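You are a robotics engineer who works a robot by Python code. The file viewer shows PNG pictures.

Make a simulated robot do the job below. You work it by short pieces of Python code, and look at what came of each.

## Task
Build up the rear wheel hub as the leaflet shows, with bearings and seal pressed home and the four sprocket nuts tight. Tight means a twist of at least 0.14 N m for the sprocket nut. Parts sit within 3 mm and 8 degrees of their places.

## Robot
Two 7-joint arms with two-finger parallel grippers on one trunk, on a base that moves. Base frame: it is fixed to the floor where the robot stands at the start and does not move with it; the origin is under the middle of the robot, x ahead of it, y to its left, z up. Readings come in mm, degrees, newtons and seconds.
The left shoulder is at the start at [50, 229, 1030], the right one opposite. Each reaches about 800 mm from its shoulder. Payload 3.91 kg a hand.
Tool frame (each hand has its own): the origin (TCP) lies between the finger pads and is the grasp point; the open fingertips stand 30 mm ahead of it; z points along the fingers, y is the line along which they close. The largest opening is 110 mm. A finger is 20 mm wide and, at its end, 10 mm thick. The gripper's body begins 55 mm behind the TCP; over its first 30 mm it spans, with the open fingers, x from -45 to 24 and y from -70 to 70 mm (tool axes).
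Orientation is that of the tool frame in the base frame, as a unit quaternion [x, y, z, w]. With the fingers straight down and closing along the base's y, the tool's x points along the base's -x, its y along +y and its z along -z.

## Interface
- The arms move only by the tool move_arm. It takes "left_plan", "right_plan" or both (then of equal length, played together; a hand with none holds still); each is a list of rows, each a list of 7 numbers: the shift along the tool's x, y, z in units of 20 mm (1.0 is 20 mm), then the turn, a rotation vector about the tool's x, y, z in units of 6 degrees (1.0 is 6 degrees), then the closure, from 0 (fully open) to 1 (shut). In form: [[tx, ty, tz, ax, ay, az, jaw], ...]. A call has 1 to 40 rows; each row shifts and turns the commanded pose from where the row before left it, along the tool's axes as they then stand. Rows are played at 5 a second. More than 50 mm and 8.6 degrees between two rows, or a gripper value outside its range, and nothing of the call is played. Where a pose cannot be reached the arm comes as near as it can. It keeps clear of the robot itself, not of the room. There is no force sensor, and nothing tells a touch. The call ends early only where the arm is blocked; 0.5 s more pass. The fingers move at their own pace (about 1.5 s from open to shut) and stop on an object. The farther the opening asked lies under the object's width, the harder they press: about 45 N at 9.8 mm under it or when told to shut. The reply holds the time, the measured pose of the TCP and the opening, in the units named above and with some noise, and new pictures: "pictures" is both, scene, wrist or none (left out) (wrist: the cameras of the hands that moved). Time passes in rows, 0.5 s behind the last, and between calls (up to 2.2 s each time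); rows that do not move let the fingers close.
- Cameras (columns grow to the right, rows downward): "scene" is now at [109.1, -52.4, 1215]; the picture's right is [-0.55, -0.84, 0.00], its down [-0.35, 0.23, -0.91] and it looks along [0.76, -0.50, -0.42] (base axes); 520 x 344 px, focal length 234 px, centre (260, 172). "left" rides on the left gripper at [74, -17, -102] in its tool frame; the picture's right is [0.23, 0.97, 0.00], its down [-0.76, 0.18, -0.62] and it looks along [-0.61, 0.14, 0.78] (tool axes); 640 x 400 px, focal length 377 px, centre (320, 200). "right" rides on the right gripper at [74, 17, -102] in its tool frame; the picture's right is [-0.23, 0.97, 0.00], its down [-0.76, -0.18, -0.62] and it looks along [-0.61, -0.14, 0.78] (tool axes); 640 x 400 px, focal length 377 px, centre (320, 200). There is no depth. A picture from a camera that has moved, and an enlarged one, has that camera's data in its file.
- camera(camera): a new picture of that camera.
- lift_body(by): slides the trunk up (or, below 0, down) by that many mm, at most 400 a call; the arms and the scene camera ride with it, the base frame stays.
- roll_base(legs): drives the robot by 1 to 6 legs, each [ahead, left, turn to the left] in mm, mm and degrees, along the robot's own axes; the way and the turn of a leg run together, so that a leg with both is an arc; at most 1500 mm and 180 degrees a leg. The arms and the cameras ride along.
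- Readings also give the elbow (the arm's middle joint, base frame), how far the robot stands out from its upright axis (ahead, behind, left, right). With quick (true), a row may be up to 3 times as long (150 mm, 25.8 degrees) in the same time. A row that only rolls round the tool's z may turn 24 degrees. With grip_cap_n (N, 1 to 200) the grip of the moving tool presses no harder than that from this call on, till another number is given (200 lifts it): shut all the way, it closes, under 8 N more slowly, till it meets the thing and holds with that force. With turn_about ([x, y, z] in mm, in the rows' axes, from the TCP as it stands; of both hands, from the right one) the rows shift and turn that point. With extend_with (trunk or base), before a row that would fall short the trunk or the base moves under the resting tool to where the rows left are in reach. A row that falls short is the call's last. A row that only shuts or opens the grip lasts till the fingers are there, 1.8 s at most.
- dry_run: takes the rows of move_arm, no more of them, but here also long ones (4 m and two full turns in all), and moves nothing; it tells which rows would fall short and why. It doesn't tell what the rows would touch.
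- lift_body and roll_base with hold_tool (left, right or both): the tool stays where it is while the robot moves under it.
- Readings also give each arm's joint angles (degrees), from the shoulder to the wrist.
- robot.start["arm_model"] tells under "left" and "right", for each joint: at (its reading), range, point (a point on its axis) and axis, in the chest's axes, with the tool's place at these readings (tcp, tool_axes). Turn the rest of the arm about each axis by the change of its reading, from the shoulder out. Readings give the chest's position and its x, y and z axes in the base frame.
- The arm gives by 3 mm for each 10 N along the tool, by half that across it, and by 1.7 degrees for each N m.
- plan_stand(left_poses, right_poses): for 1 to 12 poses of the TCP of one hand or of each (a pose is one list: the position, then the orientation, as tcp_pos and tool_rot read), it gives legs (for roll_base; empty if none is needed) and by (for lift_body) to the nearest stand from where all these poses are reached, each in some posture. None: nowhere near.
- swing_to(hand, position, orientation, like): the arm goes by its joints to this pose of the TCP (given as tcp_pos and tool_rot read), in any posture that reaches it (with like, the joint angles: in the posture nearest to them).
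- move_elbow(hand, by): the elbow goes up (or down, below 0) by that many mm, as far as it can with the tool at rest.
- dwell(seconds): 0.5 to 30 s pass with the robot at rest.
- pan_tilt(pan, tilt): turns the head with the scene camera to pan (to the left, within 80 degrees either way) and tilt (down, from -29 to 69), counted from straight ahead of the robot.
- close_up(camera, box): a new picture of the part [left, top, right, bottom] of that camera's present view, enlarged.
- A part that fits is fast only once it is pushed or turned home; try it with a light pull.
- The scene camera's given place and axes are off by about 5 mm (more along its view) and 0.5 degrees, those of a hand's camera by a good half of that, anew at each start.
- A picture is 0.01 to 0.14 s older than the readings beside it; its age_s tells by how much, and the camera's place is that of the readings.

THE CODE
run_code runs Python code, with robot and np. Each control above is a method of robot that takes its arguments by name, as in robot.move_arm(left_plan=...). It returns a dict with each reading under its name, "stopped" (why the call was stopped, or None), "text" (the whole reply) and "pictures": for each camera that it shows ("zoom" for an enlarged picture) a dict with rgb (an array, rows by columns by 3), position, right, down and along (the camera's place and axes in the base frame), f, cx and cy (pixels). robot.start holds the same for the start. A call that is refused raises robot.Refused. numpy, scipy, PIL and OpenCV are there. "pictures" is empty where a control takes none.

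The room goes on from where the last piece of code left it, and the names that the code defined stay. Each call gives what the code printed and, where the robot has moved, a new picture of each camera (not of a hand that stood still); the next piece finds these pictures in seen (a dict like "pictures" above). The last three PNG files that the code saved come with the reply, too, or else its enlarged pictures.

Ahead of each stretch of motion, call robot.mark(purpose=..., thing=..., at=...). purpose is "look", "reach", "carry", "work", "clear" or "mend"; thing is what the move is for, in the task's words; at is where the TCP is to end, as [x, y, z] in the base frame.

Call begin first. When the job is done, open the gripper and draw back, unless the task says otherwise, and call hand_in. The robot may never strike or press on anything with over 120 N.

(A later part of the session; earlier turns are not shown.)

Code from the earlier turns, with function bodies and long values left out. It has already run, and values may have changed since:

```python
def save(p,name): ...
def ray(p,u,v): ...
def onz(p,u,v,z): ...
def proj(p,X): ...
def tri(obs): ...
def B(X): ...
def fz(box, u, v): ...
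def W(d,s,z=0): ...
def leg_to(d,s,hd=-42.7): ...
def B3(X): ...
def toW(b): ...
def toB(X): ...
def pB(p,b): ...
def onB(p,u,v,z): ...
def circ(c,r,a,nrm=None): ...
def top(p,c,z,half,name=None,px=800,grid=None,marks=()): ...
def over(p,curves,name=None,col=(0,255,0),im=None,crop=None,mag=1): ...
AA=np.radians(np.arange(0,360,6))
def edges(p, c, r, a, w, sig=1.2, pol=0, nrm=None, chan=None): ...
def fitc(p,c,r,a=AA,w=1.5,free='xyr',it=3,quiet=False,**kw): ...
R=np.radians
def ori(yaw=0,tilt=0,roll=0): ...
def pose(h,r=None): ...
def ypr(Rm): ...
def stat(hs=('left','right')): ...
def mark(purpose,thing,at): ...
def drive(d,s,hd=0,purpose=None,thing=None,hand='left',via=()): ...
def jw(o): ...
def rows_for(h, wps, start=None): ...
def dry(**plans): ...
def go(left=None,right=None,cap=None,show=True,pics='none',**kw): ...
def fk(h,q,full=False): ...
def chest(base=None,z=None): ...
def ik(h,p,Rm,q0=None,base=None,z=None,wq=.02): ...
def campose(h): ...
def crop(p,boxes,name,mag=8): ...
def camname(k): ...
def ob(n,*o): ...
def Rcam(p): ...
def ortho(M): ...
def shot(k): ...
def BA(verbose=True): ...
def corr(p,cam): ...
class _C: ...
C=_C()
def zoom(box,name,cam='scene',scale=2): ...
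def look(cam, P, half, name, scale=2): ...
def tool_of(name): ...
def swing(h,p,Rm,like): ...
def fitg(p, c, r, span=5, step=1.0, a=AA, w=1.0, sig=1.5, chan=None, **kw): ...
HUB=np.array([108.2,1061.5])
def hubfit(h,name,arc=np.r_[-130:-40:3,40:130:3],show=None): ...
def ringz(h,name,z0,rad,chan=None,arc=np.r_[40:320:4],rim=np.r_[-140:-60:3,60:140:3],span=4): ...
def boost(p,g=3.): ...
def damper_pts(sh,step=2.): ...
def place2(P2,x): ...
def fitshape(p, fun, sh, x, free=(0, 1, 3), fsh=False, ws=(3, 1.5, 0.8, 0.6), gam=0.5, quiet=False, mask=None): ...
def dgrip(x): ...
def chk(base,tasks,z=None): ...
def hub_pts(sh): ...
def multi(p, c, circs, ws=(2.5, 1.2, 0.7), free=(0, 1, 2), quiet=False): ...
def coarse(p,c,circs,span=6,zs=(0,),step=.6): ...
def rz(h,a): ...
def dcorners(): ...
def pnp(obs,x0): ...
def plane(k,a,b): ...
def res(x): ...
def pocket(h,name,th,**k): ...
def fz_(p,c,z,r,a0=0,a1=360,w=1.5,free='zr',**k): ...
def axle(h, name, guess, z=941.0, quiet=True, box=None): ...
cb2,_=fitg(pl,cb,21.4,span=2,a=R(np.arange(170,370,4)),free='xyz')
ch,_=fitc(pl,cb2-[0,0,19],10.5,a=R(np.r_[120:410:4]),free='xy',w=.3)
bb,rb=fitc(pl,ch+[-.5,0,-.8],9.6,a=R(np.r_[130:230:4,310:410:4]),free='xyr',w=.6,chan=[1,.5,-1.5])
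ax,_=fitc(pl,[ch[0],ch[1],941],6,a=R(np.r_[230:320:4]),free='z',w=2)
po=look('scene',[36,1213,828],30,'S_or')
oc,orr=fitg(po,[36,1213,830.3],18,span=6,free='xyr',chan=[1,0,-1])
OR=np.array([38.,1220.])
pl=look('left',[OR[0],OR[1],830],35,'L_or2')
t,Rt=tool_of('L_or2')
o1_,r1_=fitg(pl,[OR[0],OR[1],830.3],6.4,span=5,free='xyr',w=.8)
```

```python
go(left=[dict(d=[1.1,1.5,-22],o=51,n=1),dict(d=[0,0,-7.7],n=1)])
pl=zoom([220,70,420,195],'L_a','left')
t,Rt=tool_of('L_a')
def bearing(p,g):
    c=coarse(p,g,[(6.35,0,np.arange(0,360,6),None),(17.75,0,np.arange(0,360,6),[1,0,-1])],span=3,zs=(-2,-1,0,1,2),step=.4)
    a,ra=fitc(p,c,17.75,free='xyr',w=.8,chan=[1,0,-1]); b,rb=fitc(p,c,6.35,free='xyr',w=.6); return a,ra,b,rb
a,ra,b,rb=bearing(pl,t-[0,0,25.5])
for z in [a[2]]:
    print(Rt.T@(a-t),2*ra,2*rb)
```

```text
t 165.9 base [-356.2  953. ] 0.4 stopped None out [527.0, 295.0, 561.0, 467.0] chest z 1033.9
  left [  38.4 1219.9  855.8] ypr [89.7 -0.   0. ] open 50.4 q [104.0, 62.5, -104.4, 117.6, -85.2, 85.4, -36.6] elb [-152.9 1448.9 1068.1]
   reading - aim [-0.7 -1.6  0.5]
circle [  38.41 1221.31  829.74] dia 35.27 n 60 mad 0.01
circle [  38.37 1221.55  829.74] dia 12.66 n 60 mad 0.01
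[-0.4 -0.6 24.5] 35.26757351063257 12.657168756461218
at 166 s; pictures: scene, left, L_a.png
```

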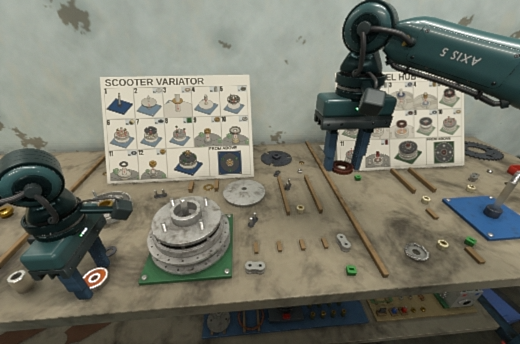

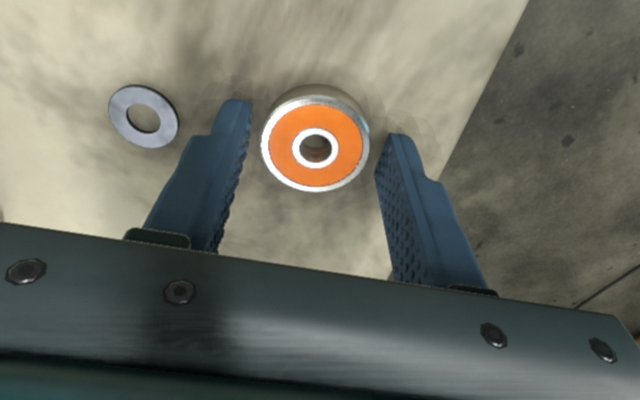

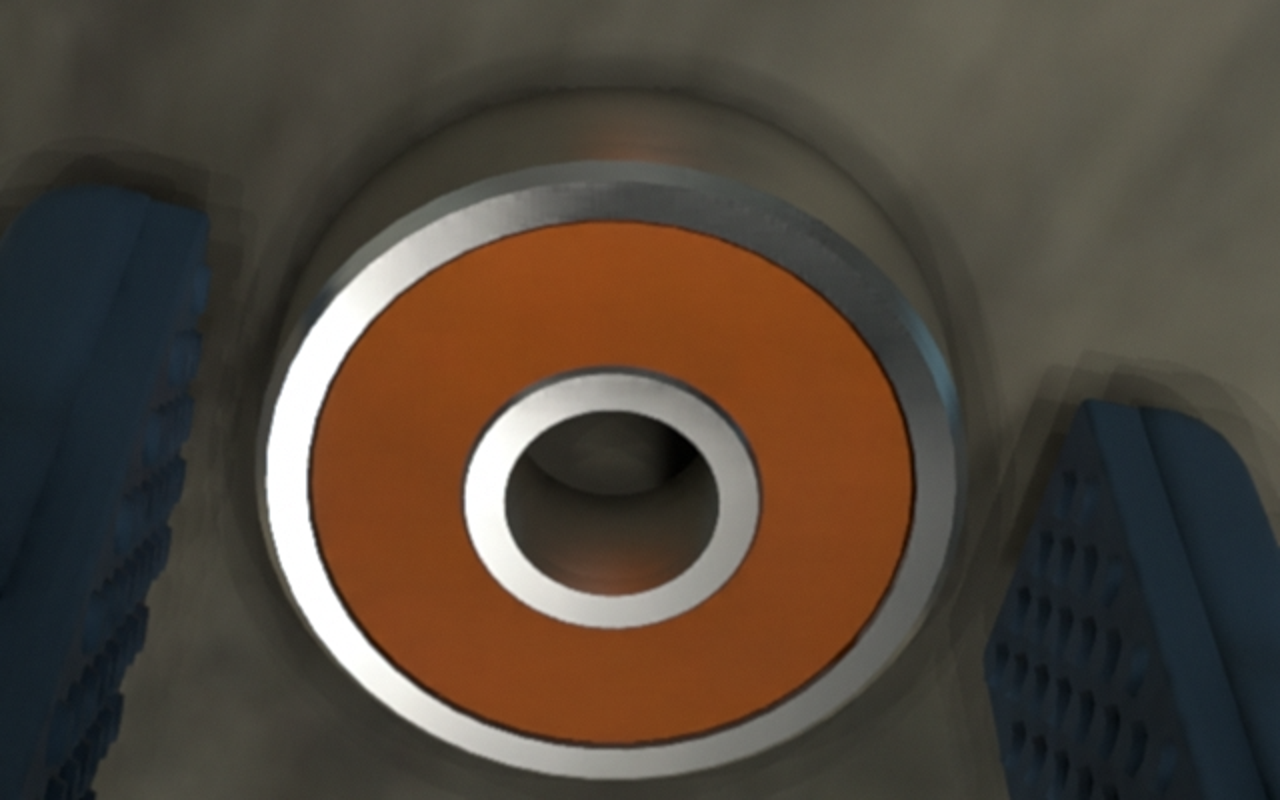

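```python
go(left=[dict(o=0,n=1),dict(n=2)],cap=40,show=False)
mark('carry','orange bearing',[HUB[0],HUB[1],950])
go(left=[dict(d=[0,0,25],n=1),dict(d=[8,-18,70],n=2),dict(p=[80,1125,995],n=3),dict(p=[106.5,1061,992],n=3),dict(d=[0,0,-8],n=1)])
pl=zoom([220,50,420,175],'L_a','left')
t,Rt=tool_of('L_a'); print(t)
ps=look('scene',[HUB[0],HUB[1],935],40,'S_a')
```

```text
t 169.8 base [-356.3  953. ] 0.4 stopped None out [527.0, 295.0, 423.0, 467.0] chest z 1033.3
  left [ 106.1 1060.5  984.8] ypr [89.7 -0.   0. ] open 40.6 q [114.0, 28.5, -97.1, 91.2, -68.9, 94.2, -28.5] elb [ -52.4 1314.3 1143.6]
   reading - aim [-0.4 -0.5  0.8]
[ 104.1 1060.4  982.8]
at 170 s; pictures: scene, left, L_a.png, S_a.png
```

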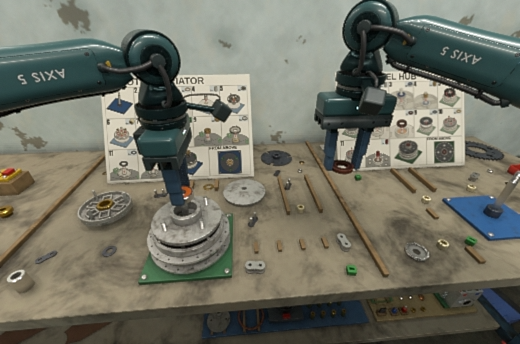

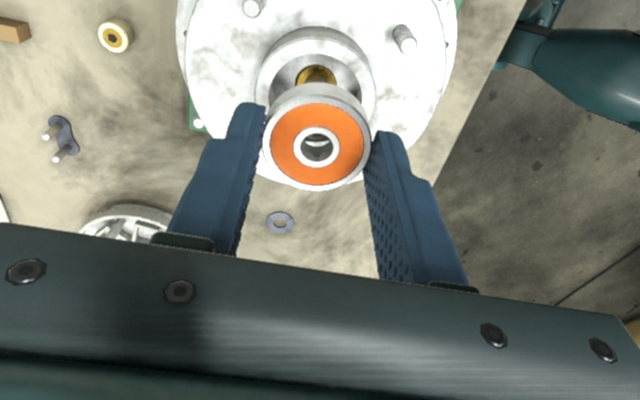

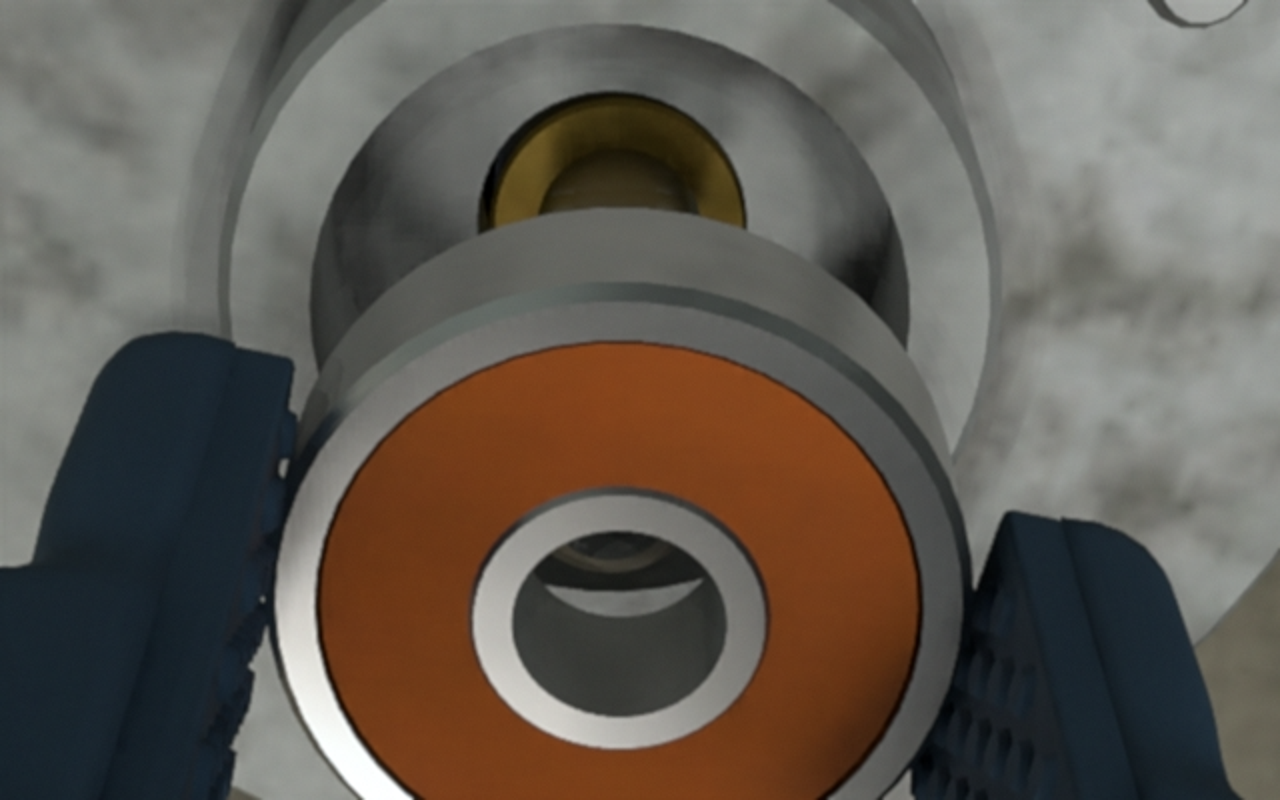

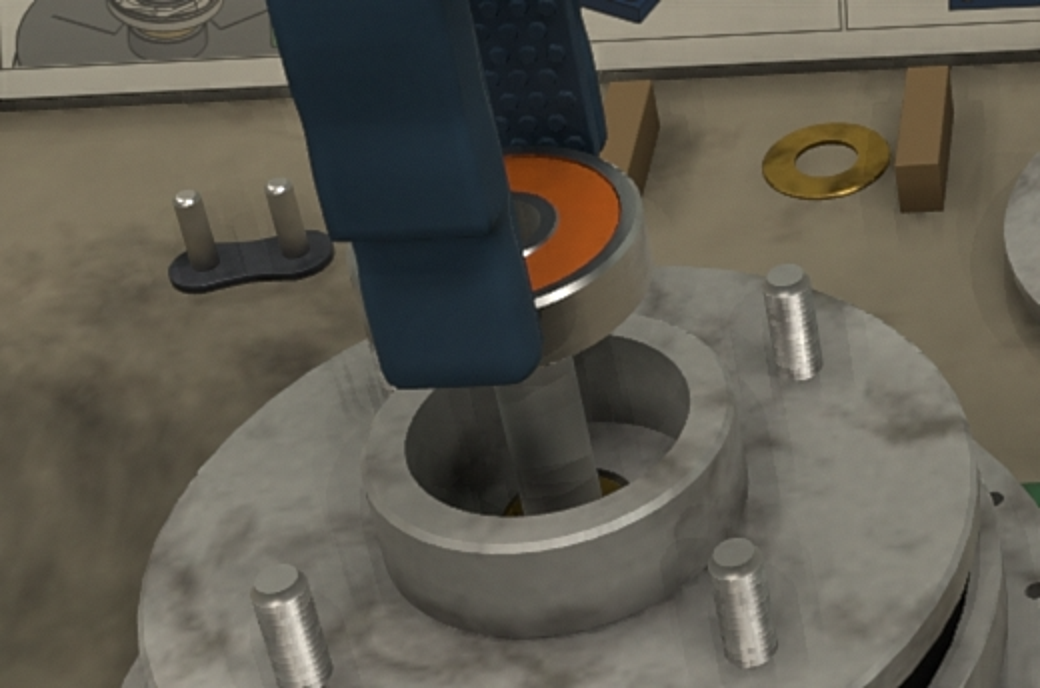

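```python
a,ra=fitg(pl,t+Rt@[-1.2,0,25.7],17.8,span=2,step=.4,free='xyr',w=.6,chan=[1,0,-1]); b,rb=fitc(pl,a,6.4,free='xyr',w=.6)
print('in tool',Rt.T@(b-t))
bs=multi(pl,coarse(pl,[t[0],t[1],917.5],[(21.4,0,np.arange(190,370,4),None),(10.5,-19,np.arange(200,360,4),None)],span=3,zs=(-2,-1,0,1,2),step=.4),[(21.4,0,np.arange(185,375,3),None),(10.5,-19,np.arange(200,360,4),None)],ws=(1,.5))
print(bs-b)
over(pl,[circ(a,ra,AA),circ(b,rb,AA),circ(bs,21.4,AA),circ(bs-[0,0,19],10.5,AA),circ(bs+[0,0,22.5],6,AA),circ(b-[0,0,12],rb,AA)],'o1')
```

```text
circle [ 104.18 1060.97  957.09] dia 35.44 n 45 mad 0.01
circle [ 104.13 1061.18  957.09] dia 12.74 n 60 mad 0.01
in tool [-0.8 -0.  25.7]
multi [ 105.26 1060.04  918.53] 103 mad 0.04
[  1.1  -1.1 -38.6]
at 170 s; pictures: o1.png
```

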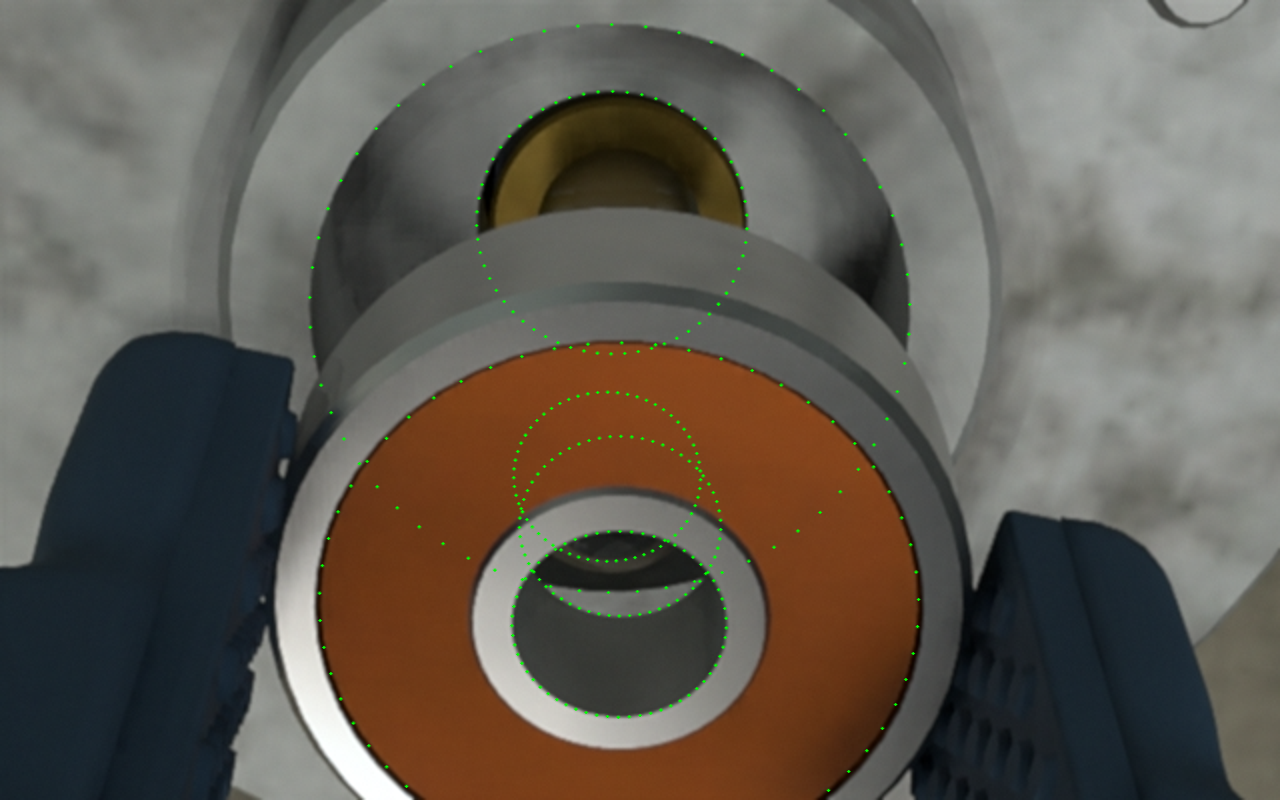

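```python
go(left=[dict(d=[.95,-.6,-1],n=1),dict(d=[0,0,-23.5],n=4)])
pl=zoom([220,60,420,185],'L_a','left')
t,Rt=tool_of('L_a'); print(t)
a,ra=fitg(pl,t+Rt@[-.8,0,25.7],17.75,span=1.5,step=.4,a=R(np.arange(150,400,4)),free='xyz',w=.6,chan=[1,0,-1])
print('in tool',Rt.T@(a-t))
over(pl,[circ(a,ra,AA),circ(a-[0,0,14],21.4,AA),circ(a-[0,0,14],27.2,AA)],'L_a')
```

```text
t 171.2 base [-356.3  953. ] 0.4 stopped None out [527.0, 295.0, 425.0, 467.0] chest z 1033.3
  left [ 108.9 1061.1  958.9] ypr [89.7 -0.1  0.2] open 40.6 q [111.6, 28.9, -98.2, 92.6, -70.9, 91.8, -28.1] elb [ -45.5 1315.7 1134.5]
   reading - aim [ 1.4  0.7 -0.6]
[ 106.  1060.4  958. ]
circle [ 105.94 1061.11  932.16] dia 35.50 n 63 mad 0.02
in tool [-0.6 -0.1 25.8]
at 171 s; pictures: scene, left, L_a.png
```

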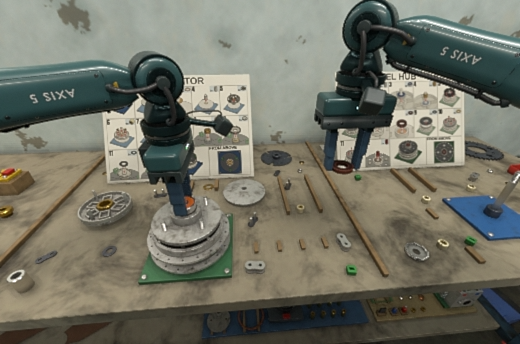

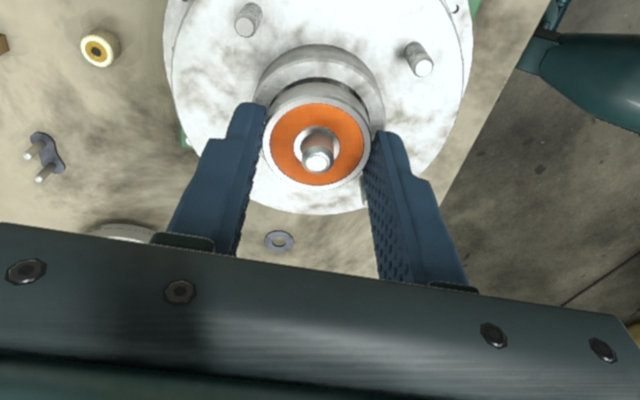

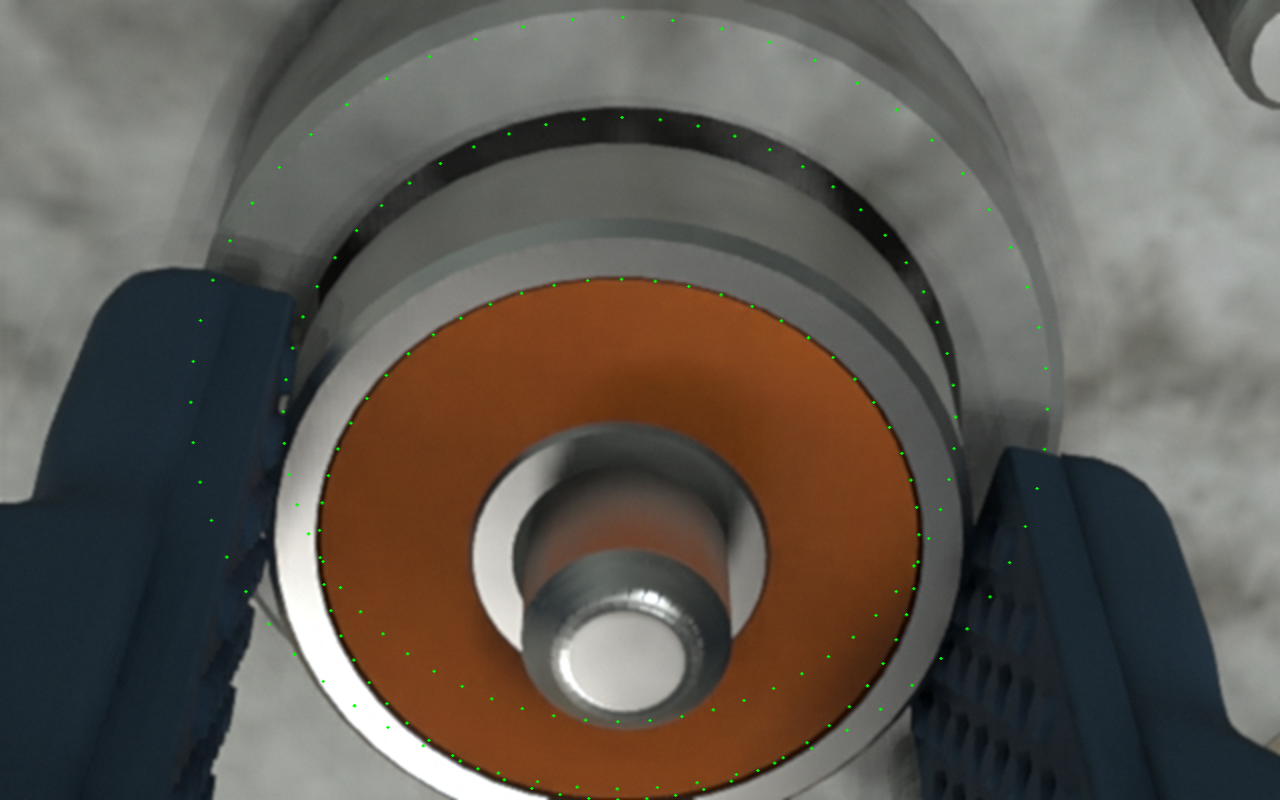

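```python
b,rb=fitc(pl,a+[0,0.2,0],6.37,a=R(np.r_[150:200:3,345:395:3]),free='xy',w=.4)
bs,_=fitc(pl,a+[0,-.5,-14],21.4,a=R(np.arange(205,345,2)),free='xy',w=.8)
bs2,_=fitc(pl,bs,21.4,a=R(np.arange(195,350,2)),free='xyz',w=.5)
bo,ro=fitc(pl,bs,27.2,a=R(np.arange(190,350,2)),free='xyr',w=.4)
print(bs-a,bs2-a,bo-a)
```

```text
circle [ 105.9  1061.28  932.16] dia 12.74 n 21 mad 0.01
circle [ 105.79 1060.48  918.16] dia 42.80 n 70 mad 0.01
circle [ 105.77 1060.52  918.03] dia 42.80 n 75 mad 0.02
circle [ 105.79 1060.46  918.16] dia 54.10 n 70 mad 0.02
[ -0.2  -0.6 -14. ] [ -0.2  -0.6 -14.1] [ -0.2  -0.6 -14. ]
at 171 s; pictures: none, as the robot has not moved
```

```python
go(left=[dict(d=[-.2,-.7,0],n=1),dict(d=[0,0,-8.5],n=3)])
pl=zoom([220,50,420,175],'L_a','left')
t,Rt=tool_of('L_a'); print(t)
a,ra=fitg(pl,t+Rt@[-.8,0,25.7],17.75,span=1.5,step=.4,a=R(np.arange(150,400,4)),free='xyz',w=.6,chan=[1,0,-1])
print('in tool',Rt.T@(a-t))
bo,ro=fitc(pl,a+[0,0,-5.5],27.05,a=R(np.arange(200,350,2)),free='xyz',w=1); print(bo-a)
over(pl,[circ(a,ra,AA),circ(bo,21.4,AA),circ(bo,27.05,AA)],'L_a')
```

```text
t 172.3 base [-356.2  953. ] 0.4 stopped None out [527.0, 295.0, 427.0, 467.0] chest z 1033.3
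  left [ 109.5 1060.6  950.6] ypr [89.7 -0.1  0. ] open 40.6 q [110.9, 29.1, -98.5, 93.4, -71.8, 90.9, -27.6] elb [ -46.8 1320.8 1130.8]
   reading - aim [ 2.2  0.9 -0.4]
[ 106.7 1061.2  950.7]
circle [ 106.7  1061.89  924.89] dia 35.50 n 63 mad 0.01
in tool [-0.6 -0.1 25.8]
circle [ 106.6  1061.42  918.74] dia 54.10 n 58 mad 0.01
[-0.1 -0.5 -6.1]
at 172 s; pictures: scene, left, L_a.png
```

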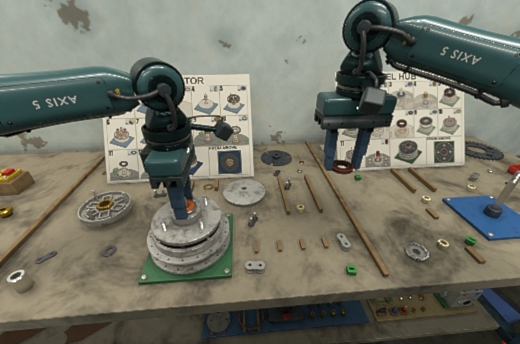

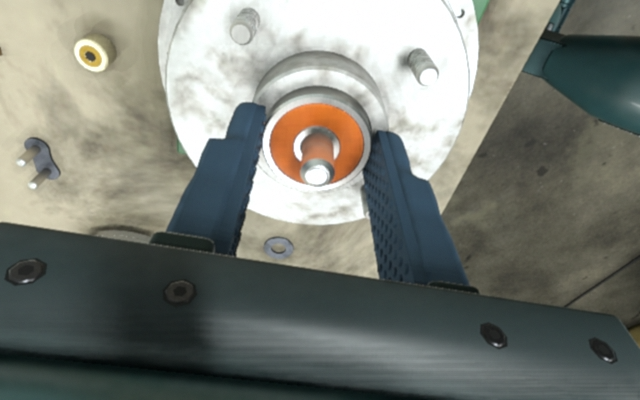

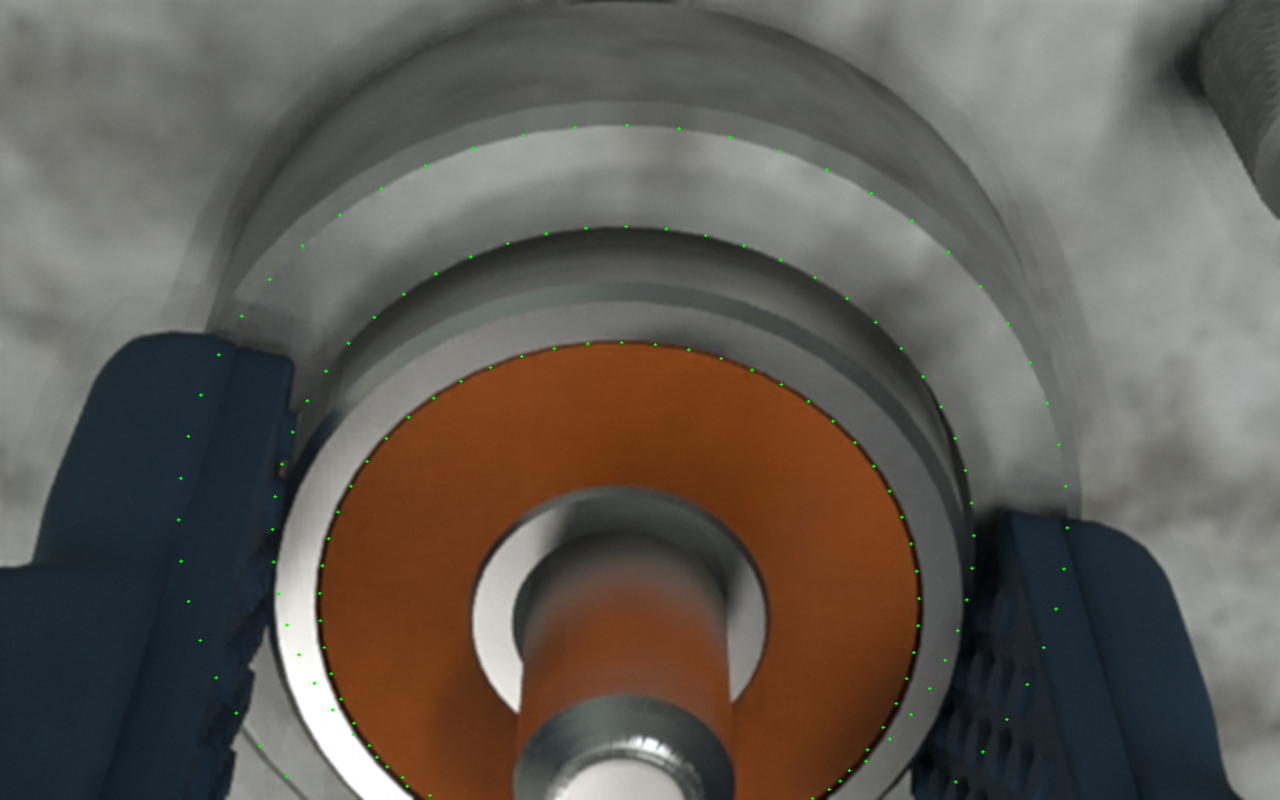

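```python
go(left=[dict(o=48,n=2),dict(d=[0,0,6],n=1)])
pl=zoom([220,50,420,175],'L_a','left')
t,Rt=tool_of('L_a'); print(t)
```

```text
t 174.0 base [-356.2  953. ] 0.4 stopped None out [527.0, 295.0, 425.0, 467.0] chest z 1033.3
  left [ 108.3 1060.2  957.4] ypr [89.7 -0.1  0. ] open 47.7 q [111.4, 28.9, -98.1, 92.7, -71.2, 91.7, -28.0] elb [ -48.8 1319.8 1132.4]
   reading - aim [1.1 0.5 0.4]
[ 105.8 1060.5  956.3]
at 174 s; pictures: scene, left, L_a.png
```

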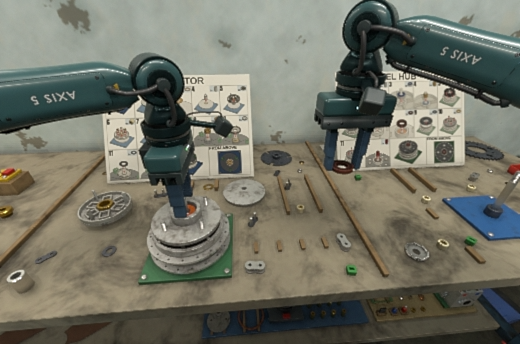

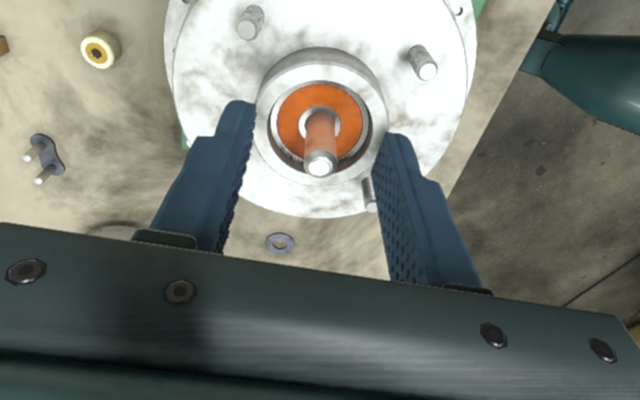

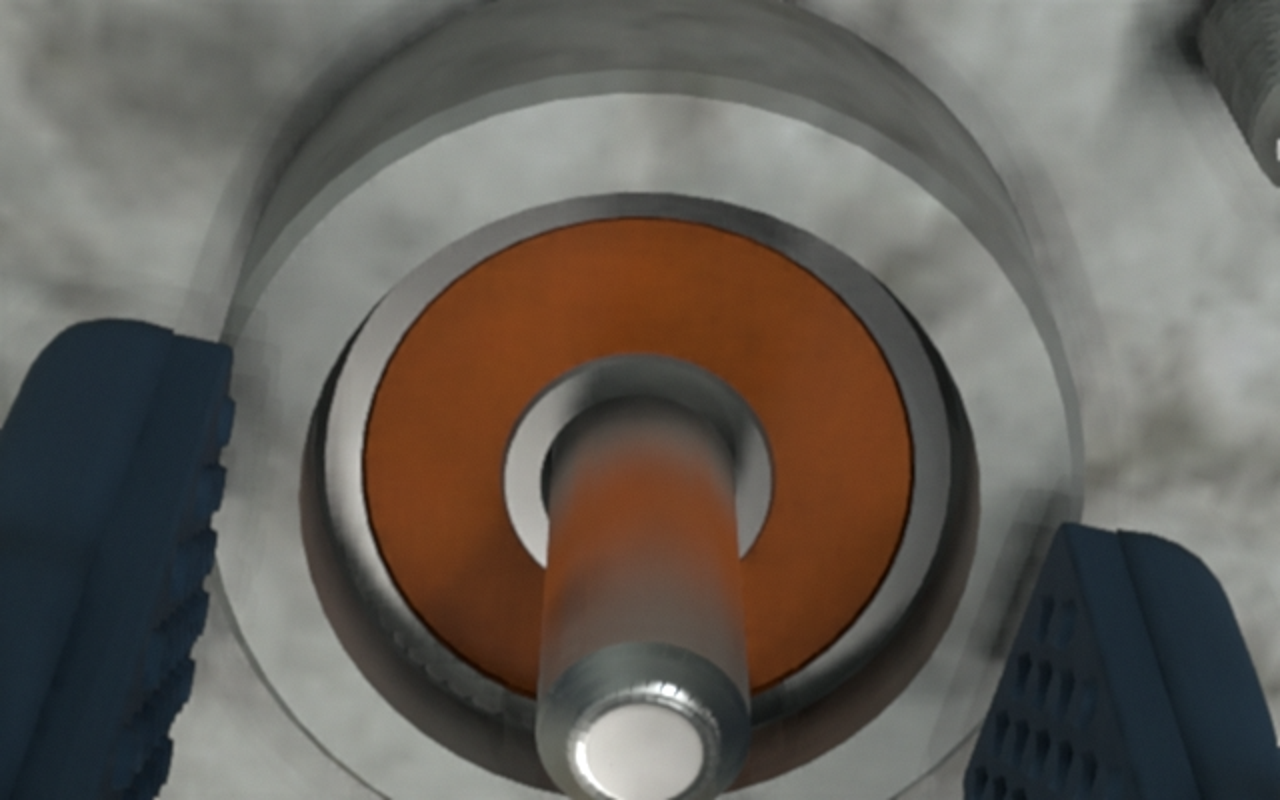

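```python
def depth_or(p,t,name=None,dz=-5.5):
    o=toB(p['position']); az=np.degrees(np.arctan2(t[1]-o[1],t[0]-o[0]))
    bs=coarse(p,[t[0],t[1],918.5],[(21.4,0,az+np.r_[20:340:5],None),(27.05,0,az+np.r_[100:260:5],None)],span=3,zs=(-1.5,0,1.5),step=.4)
    bs=multi(p,bs,[(21.4,0,az+np.r_[20:340:3],None),(27.05,0,az+np.r_[100:260:3],None)],ws=(.8,.4))
    a=coarse(p,bs+[0,0,dz],[(17.7,0,az+np.r_[30:330:5],[1,0,-1])],span=.5,zs=np.arange(-3,3.1,.5),step=.25)
    a1,_=fitc(p,a,17.7,a=R(az+np.r_[30:330:3]),free='xyz',w=.5,chan=[1,0,-1],quiet=True)
    a2,_=fitc(p,[a1[0],bs[1],a1[2]],17.7,a=R(az+np.r_[30:330:3]),free='zr',w=.6,chan=[1,0,-1],quiet=True)
    print('bearing - boss: free',np.round(a1-bs,2),'centred',np.round(a2-bs,2))
    if name: over(p,[circ(bs,21.4,AA),circ(a1,17.7,AA)],name)
    return bs,a1
bs,a1=depth_or(pl,t,'o1'); print('boss - tool',bs-t)
```

```text
multi [ 104.7  1060.57  918.85] 157 mad 0.02
bearing - boss: free [ 0.1  0.1 -5.6] centred [ 0.1  0.  -5.4]
boss - tool [ -1.1   0.1 -37.5]
at 174 s; pictures: o1.png
```

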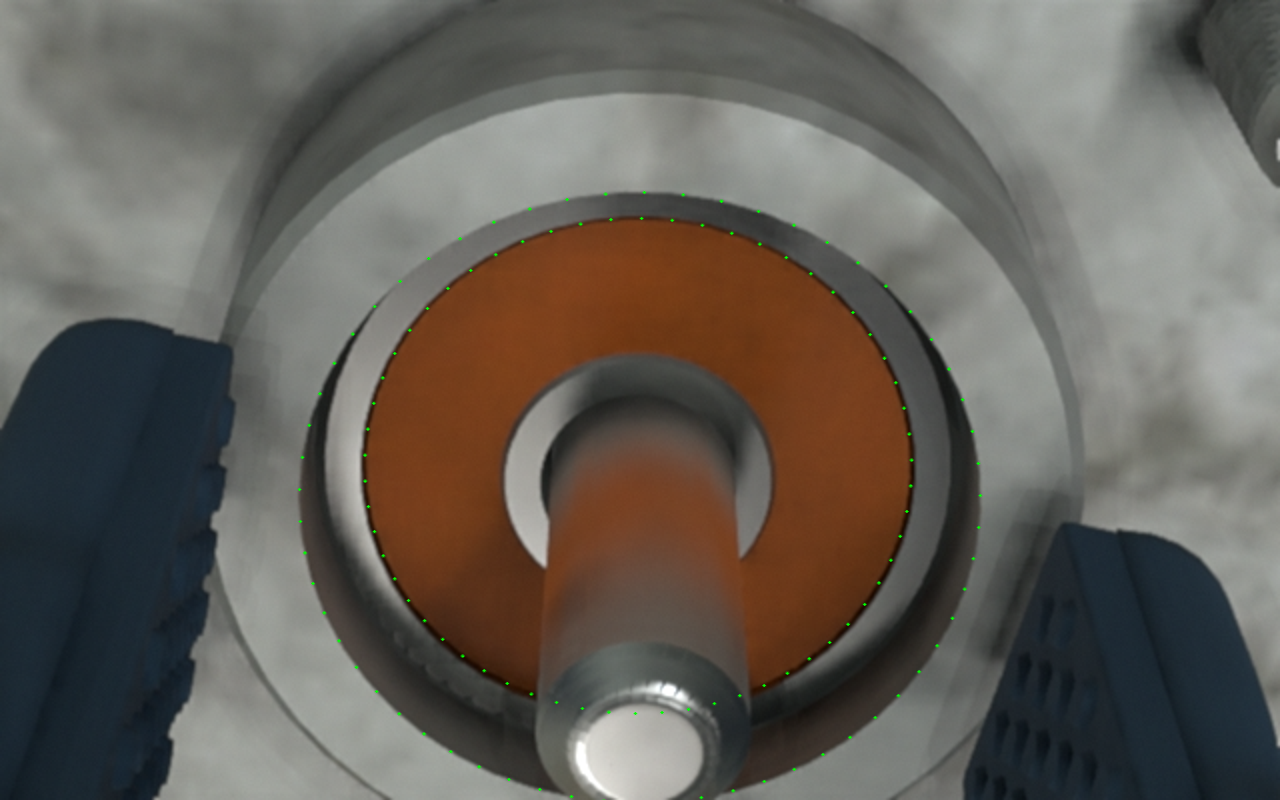

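```python
mark('work','orange bearing',[HUB[0],HUB[1],942])
go(left=[dict(d=[-1.1,.1,-2],o=15,n=3),dict(n=1),dict(d=[0,0,-9.5],n=2)])
pl=zoom([220,50,420,175],'L_a','left')
t,Rt=tool_of('L_a'); print(t)
ps=look('scene',[HUB[0],HUB[1],915],35,'S_a')
```

```text
t 176.5 base [-356.2  953. ] 0.4 stopped None out [527.0, 295.0, 427.0, 467.0] chest z 1033.3
  left [ 107.7 1059.3  945.2] ypr [89.7 -0.1  0. ] open 15.1 q [110.3, 29.2, -98.6, 93.9, -72.3, 90.4, -27.3] elb [ -47.2 1318.  1127. ]
   reading - aim [ 1.5 -0.5 -0.3]
[ 105.8 1059.   944.2]
at 177 s; pictures: scene, left, L_a.png, S_a.png
```

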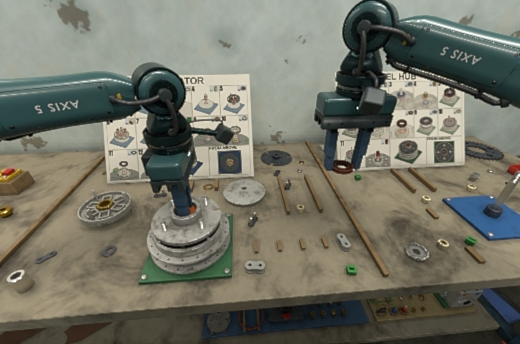

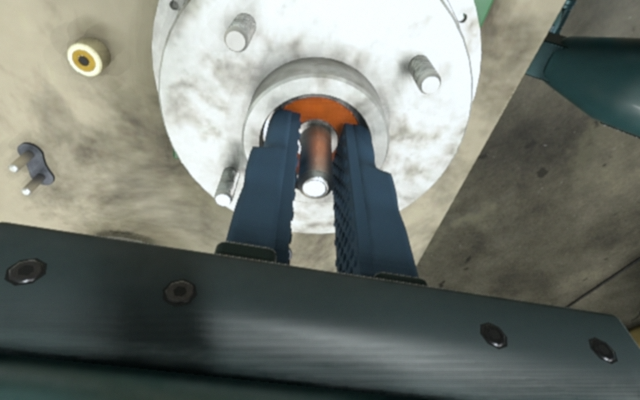

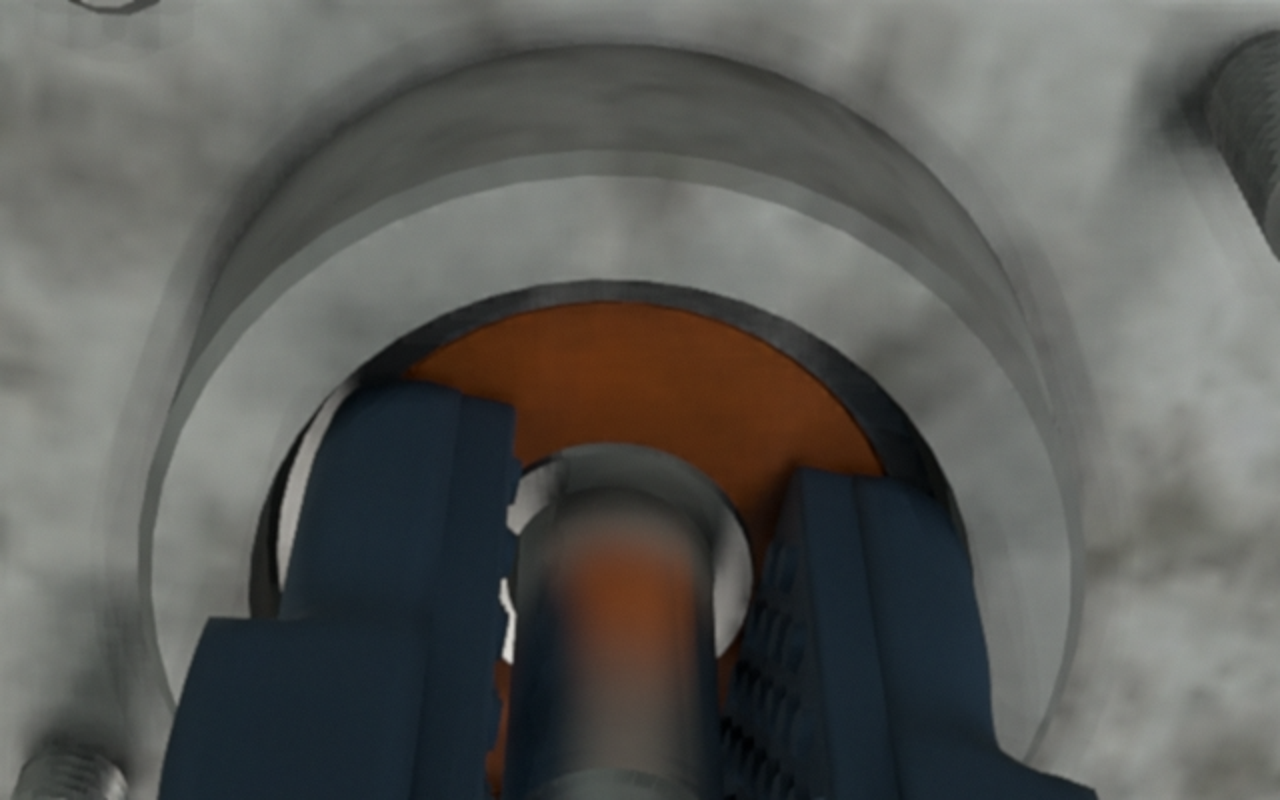

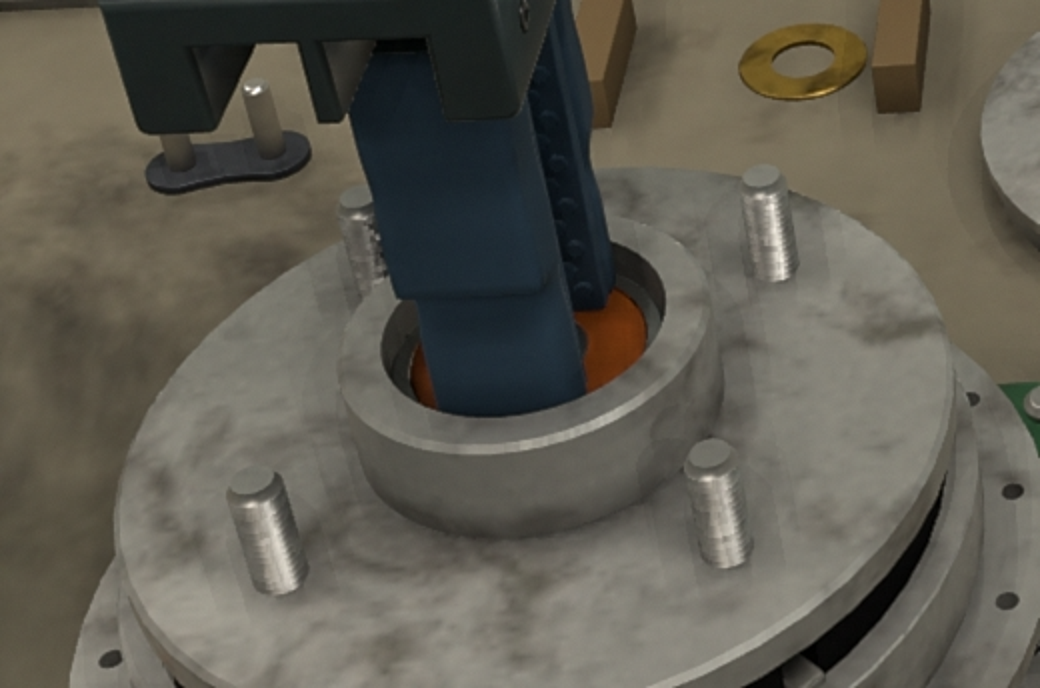

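```python
go(left=[dict(d=[0,0,-18],n=6),dict(n=2)])
pl=zoom([220,50,420,175],'L_a','left')
t,Rt=tool_of('L_a'); print(t,ypr(Rt))
def depth_near(p,t,rr=17.7,chan=[1,0,-1],dz=-6,arc=np.r_[140:225:2],name='L_a',zb=918.5):
    o=toB(p['position']); az=np.degrees(np.arctan2(t[1]-o[1],t[0]-o[0]))
    bs=coarse(p,[t[0],t[1],zb],[(21.4,0,az+np.r_[130:230:5],None),(27.05,0,az+np.r_[90:270:5],None)],span=3,zs=(-1.5,0,1.5),step=.4)
    bs=multi(p,bs,[(21.4,0,az+np.r_[130:230:3],None),(27.05,0,az+np.r_[85:275:3],None)],ws=(.8,.4))
    a,_=fitc(p,bs+[0,0,dz],rr,a=R(az+arc),free='z',w=1.2,chan=chan,quiet=True)
    print('depth (centred)',np.round(a[2]-bs[2],2),'boss-tool',bs-t)
    over(p,[circ(bs,21.4,AA),circ(bs,27.05,AA),circ(a,rr,AA)],name); return bs,a
bs,a=depth_near(pl,t)
```

```text
t 178.2 base [-356.3  953. ] 0.4 stopped None out [525.0, 295.0, 427.0, 467.0] chest z 1034.1
  left [ 107.7 1059.1  944. ] ypr [89.7 -0.1 -0.2] open 15.0 q [109.8, 29.3, -98.5, 93.9, -72.7, 90.2, -27.4] elb [ -44.6 1318.6 1123.1]
   reading - aim [ 1.6 -0.7 16.5]
[ 105.7 1059.8  943.3] [89.6 -0.2 -0.1]
multi [ 106.47 1060.62  919.29] 96 mad 0.02
depth (centred) -7.56 boss-tool [  0.8   0.8 -24. ]
at 178 s; pictures: scene, L_a.png
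```

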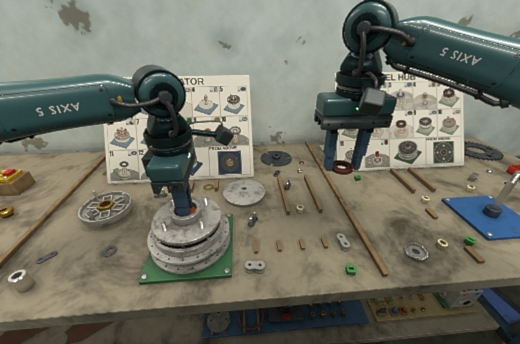

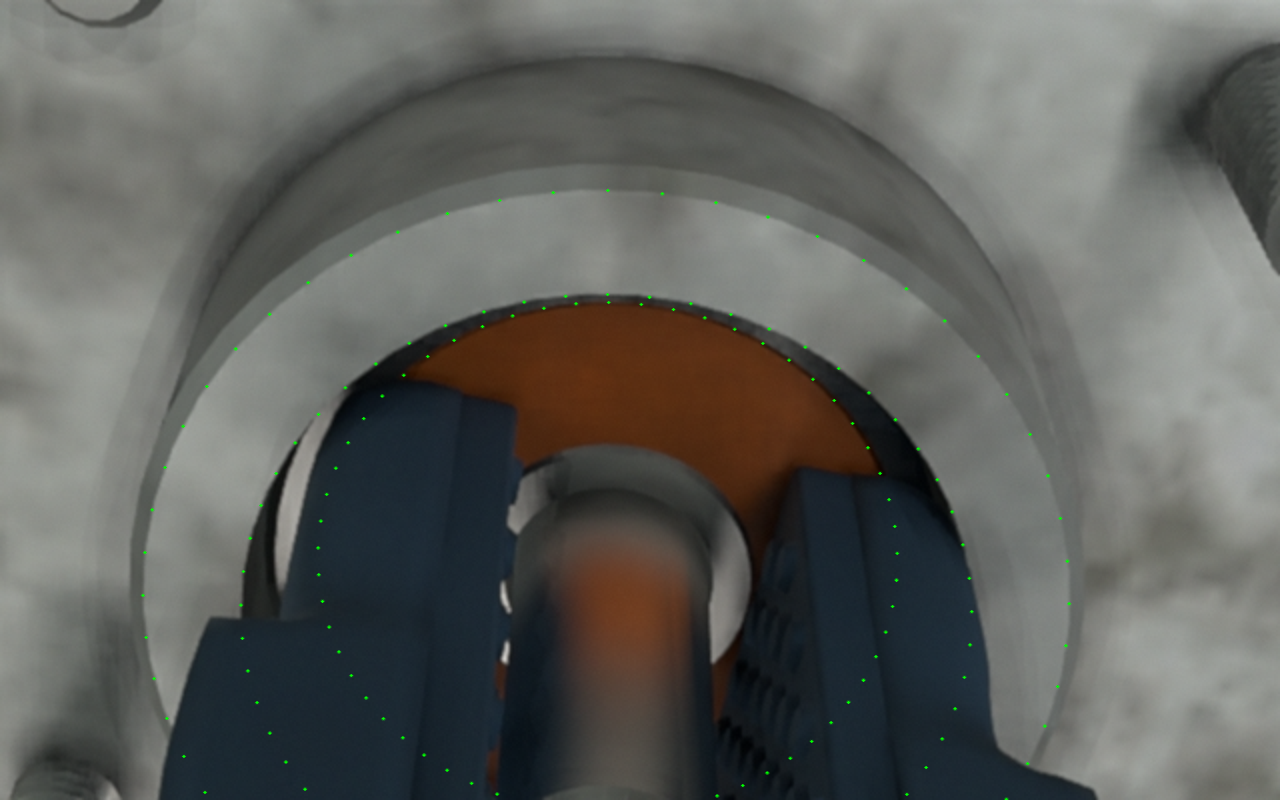

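```python
tr,Rr_=tool_of('R_hold'); ph=C['R_hold']
s1b,_=fitg(ph,tr+Rr_@[-.6,-.4,25.9],13.12,span=1.5,step=.4,free='xyz',w=.8); s2b,_=fitc(ph,s1b,18.25,free='xyz',w=.8)
SEAL_T=Rr_.T@((s1b+s2b)/2-tr); print('seal in tool',SEAL_T)
mark('clear','orange bearing',[90,1290,1012])
go(left=[dict(d=[0,0,20],n=2),dict(d=[0,0,40],o=26,n=1)],show=False)
pl=zoom([220,30,420,155],'L_a','left'); t,Rt=tool_of('L_a'); bs,a1=depth_or(pl,t,'L_a',dz=-7.3)
mark('carry','seal',[HUB[0],HUB[1],950])
Lw=[dict(p=[103,1120,1008],n=2),dict(p=[90,1290,1012],R=ori(60),o=34,n=4)]
Rw=[dict(p=[118,860,1012],n=3),dict(p=[108,1040,1000],R=ori(10),n=5),dict(p=[107.5,1061,982],n=2)]
dry(left=Lw,right=Rw)
```

```text
circle [171.38 397.71 989.73] dia 26.24 n 60 mad 0.03
circle [171.24 397.72 989.98] dia 36.50 n 60 mad 0.03
seal in tool [-0.7 -0.5 26.1]
multi [ 107.69 1062.94  921.38] 104 mad 0.17
bearing - boss: free [-0.6 -0.  -5.2] centred [-0.6  0.  -5.1]
10 rows: every row is in reach
at 179 s; pictures: scene, left, L_a.png
```

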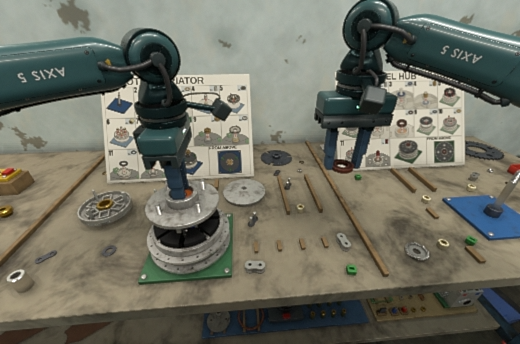

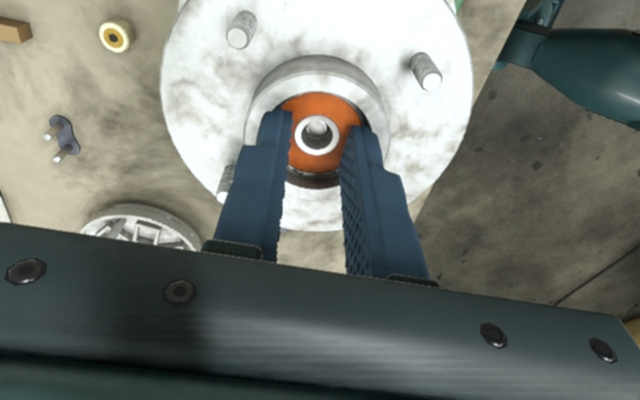

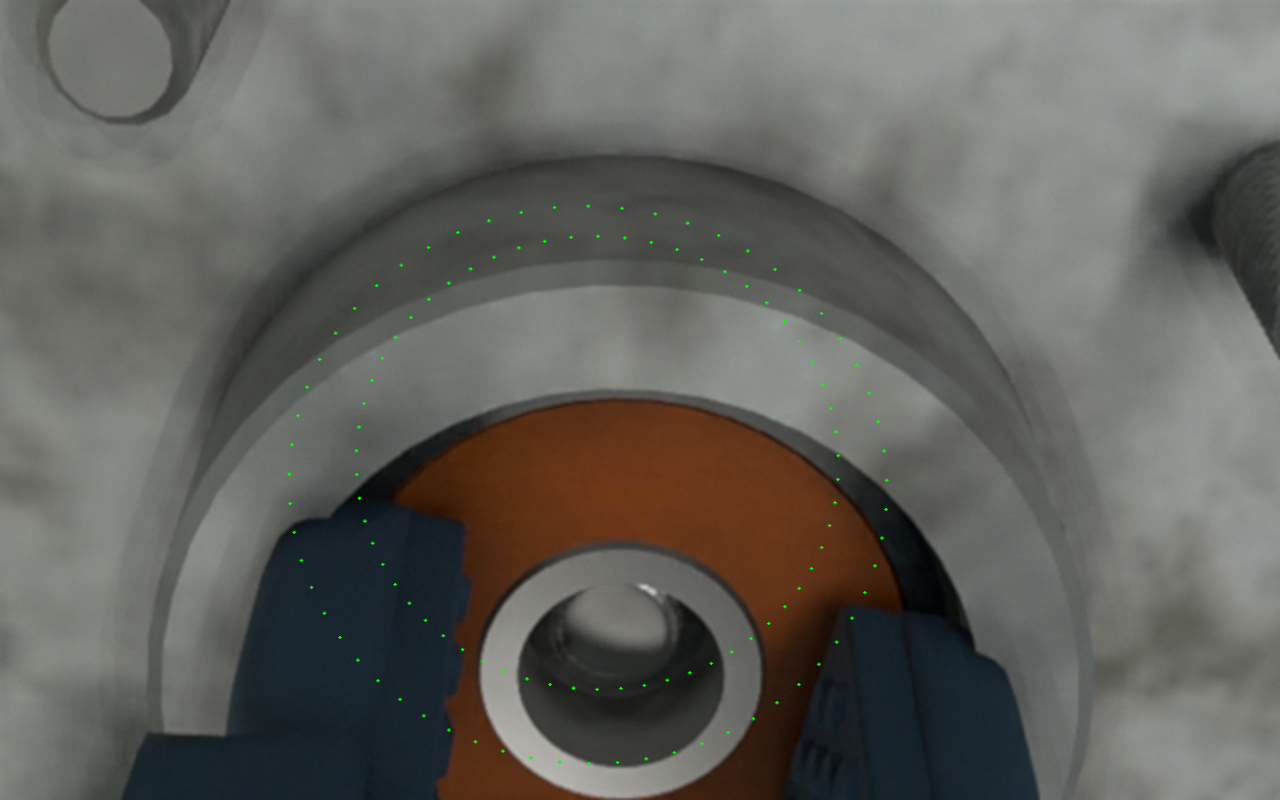

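```python
stat(('left',))
pl=zoom([140,0,500,225],'L_a','left'); t,Rt=tool_of('L_a'); print(t,ypr(Rt))
bs,a=depth_near(pl,t,dz=-7.3,zb=t[2]-26,name='o1')
b,rb=fitg(pl,bs-[0,0,7],6.37,span=1,step=.3,free='xy',w=.5)
print('bore in tool',Rt.T@(b-t))
for k in (2,3,1):
    an=R(45+90*k); c=np.array([bs[0]+46*np.cos(an),bs[1]+46*np.sin(an),bs[2]+1.7])
    cc,rr=fitg(pl,c,3,span=2,step=.5,free='xyr',w=.8)
    print(k,np.linalg.norm(cc[:2]-bs[:2]),(np.degrees(np.arctan2(cc[1]-bs[1],cc[0]-bs[0])))%90-45)
ps=look('scene',[HUB[0],HUB[1],915],80,'S_a')
```

```text
t 179.3 base [-356.3  953. ] 0.4 stopped None out [527.0, 295.0, 423.0, 466.0] chest z 1032.0
  left [ 107.9 1060.5  986. ] ypr [89.7  0.   0.1] open 21.1 q [114.3, 28.3, -97.2, 90.8, -68.6, 94.4, -28.8] elb [ -55.3 1313.1 1145.8]
[ 105.8 1060.   984.3] [89.7  0.   0.1]
multi [ 105.93 1059.87  957.93] 95 mad 0.03
depth (centred) -7.37 boss-tool [  0.1  -0.1 -26.4]
circle [ 105.89 1059.83  950.93] dia 12.74 n 55 mad 0.05
bore in tool [ 0.2 -0.1 33.4]
circle [  73.77 1026.86  959.63] dia 5.91 n 52 mad 0.03
2 46.08570521622713 0.744906973649222
circle [ 138.5  1027.11  959.63] dia 5.92 n 60 mad 0.02
3 46.19762190595805 -0.1589690122370797
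circle [  74.01 1091.16  959.63] dia 5.45 n 30 mad 0.07
1 44.69475358143482 0.5673334186664647
at 179 s; pictures: L_a.png, o1.png, S_a.png
```

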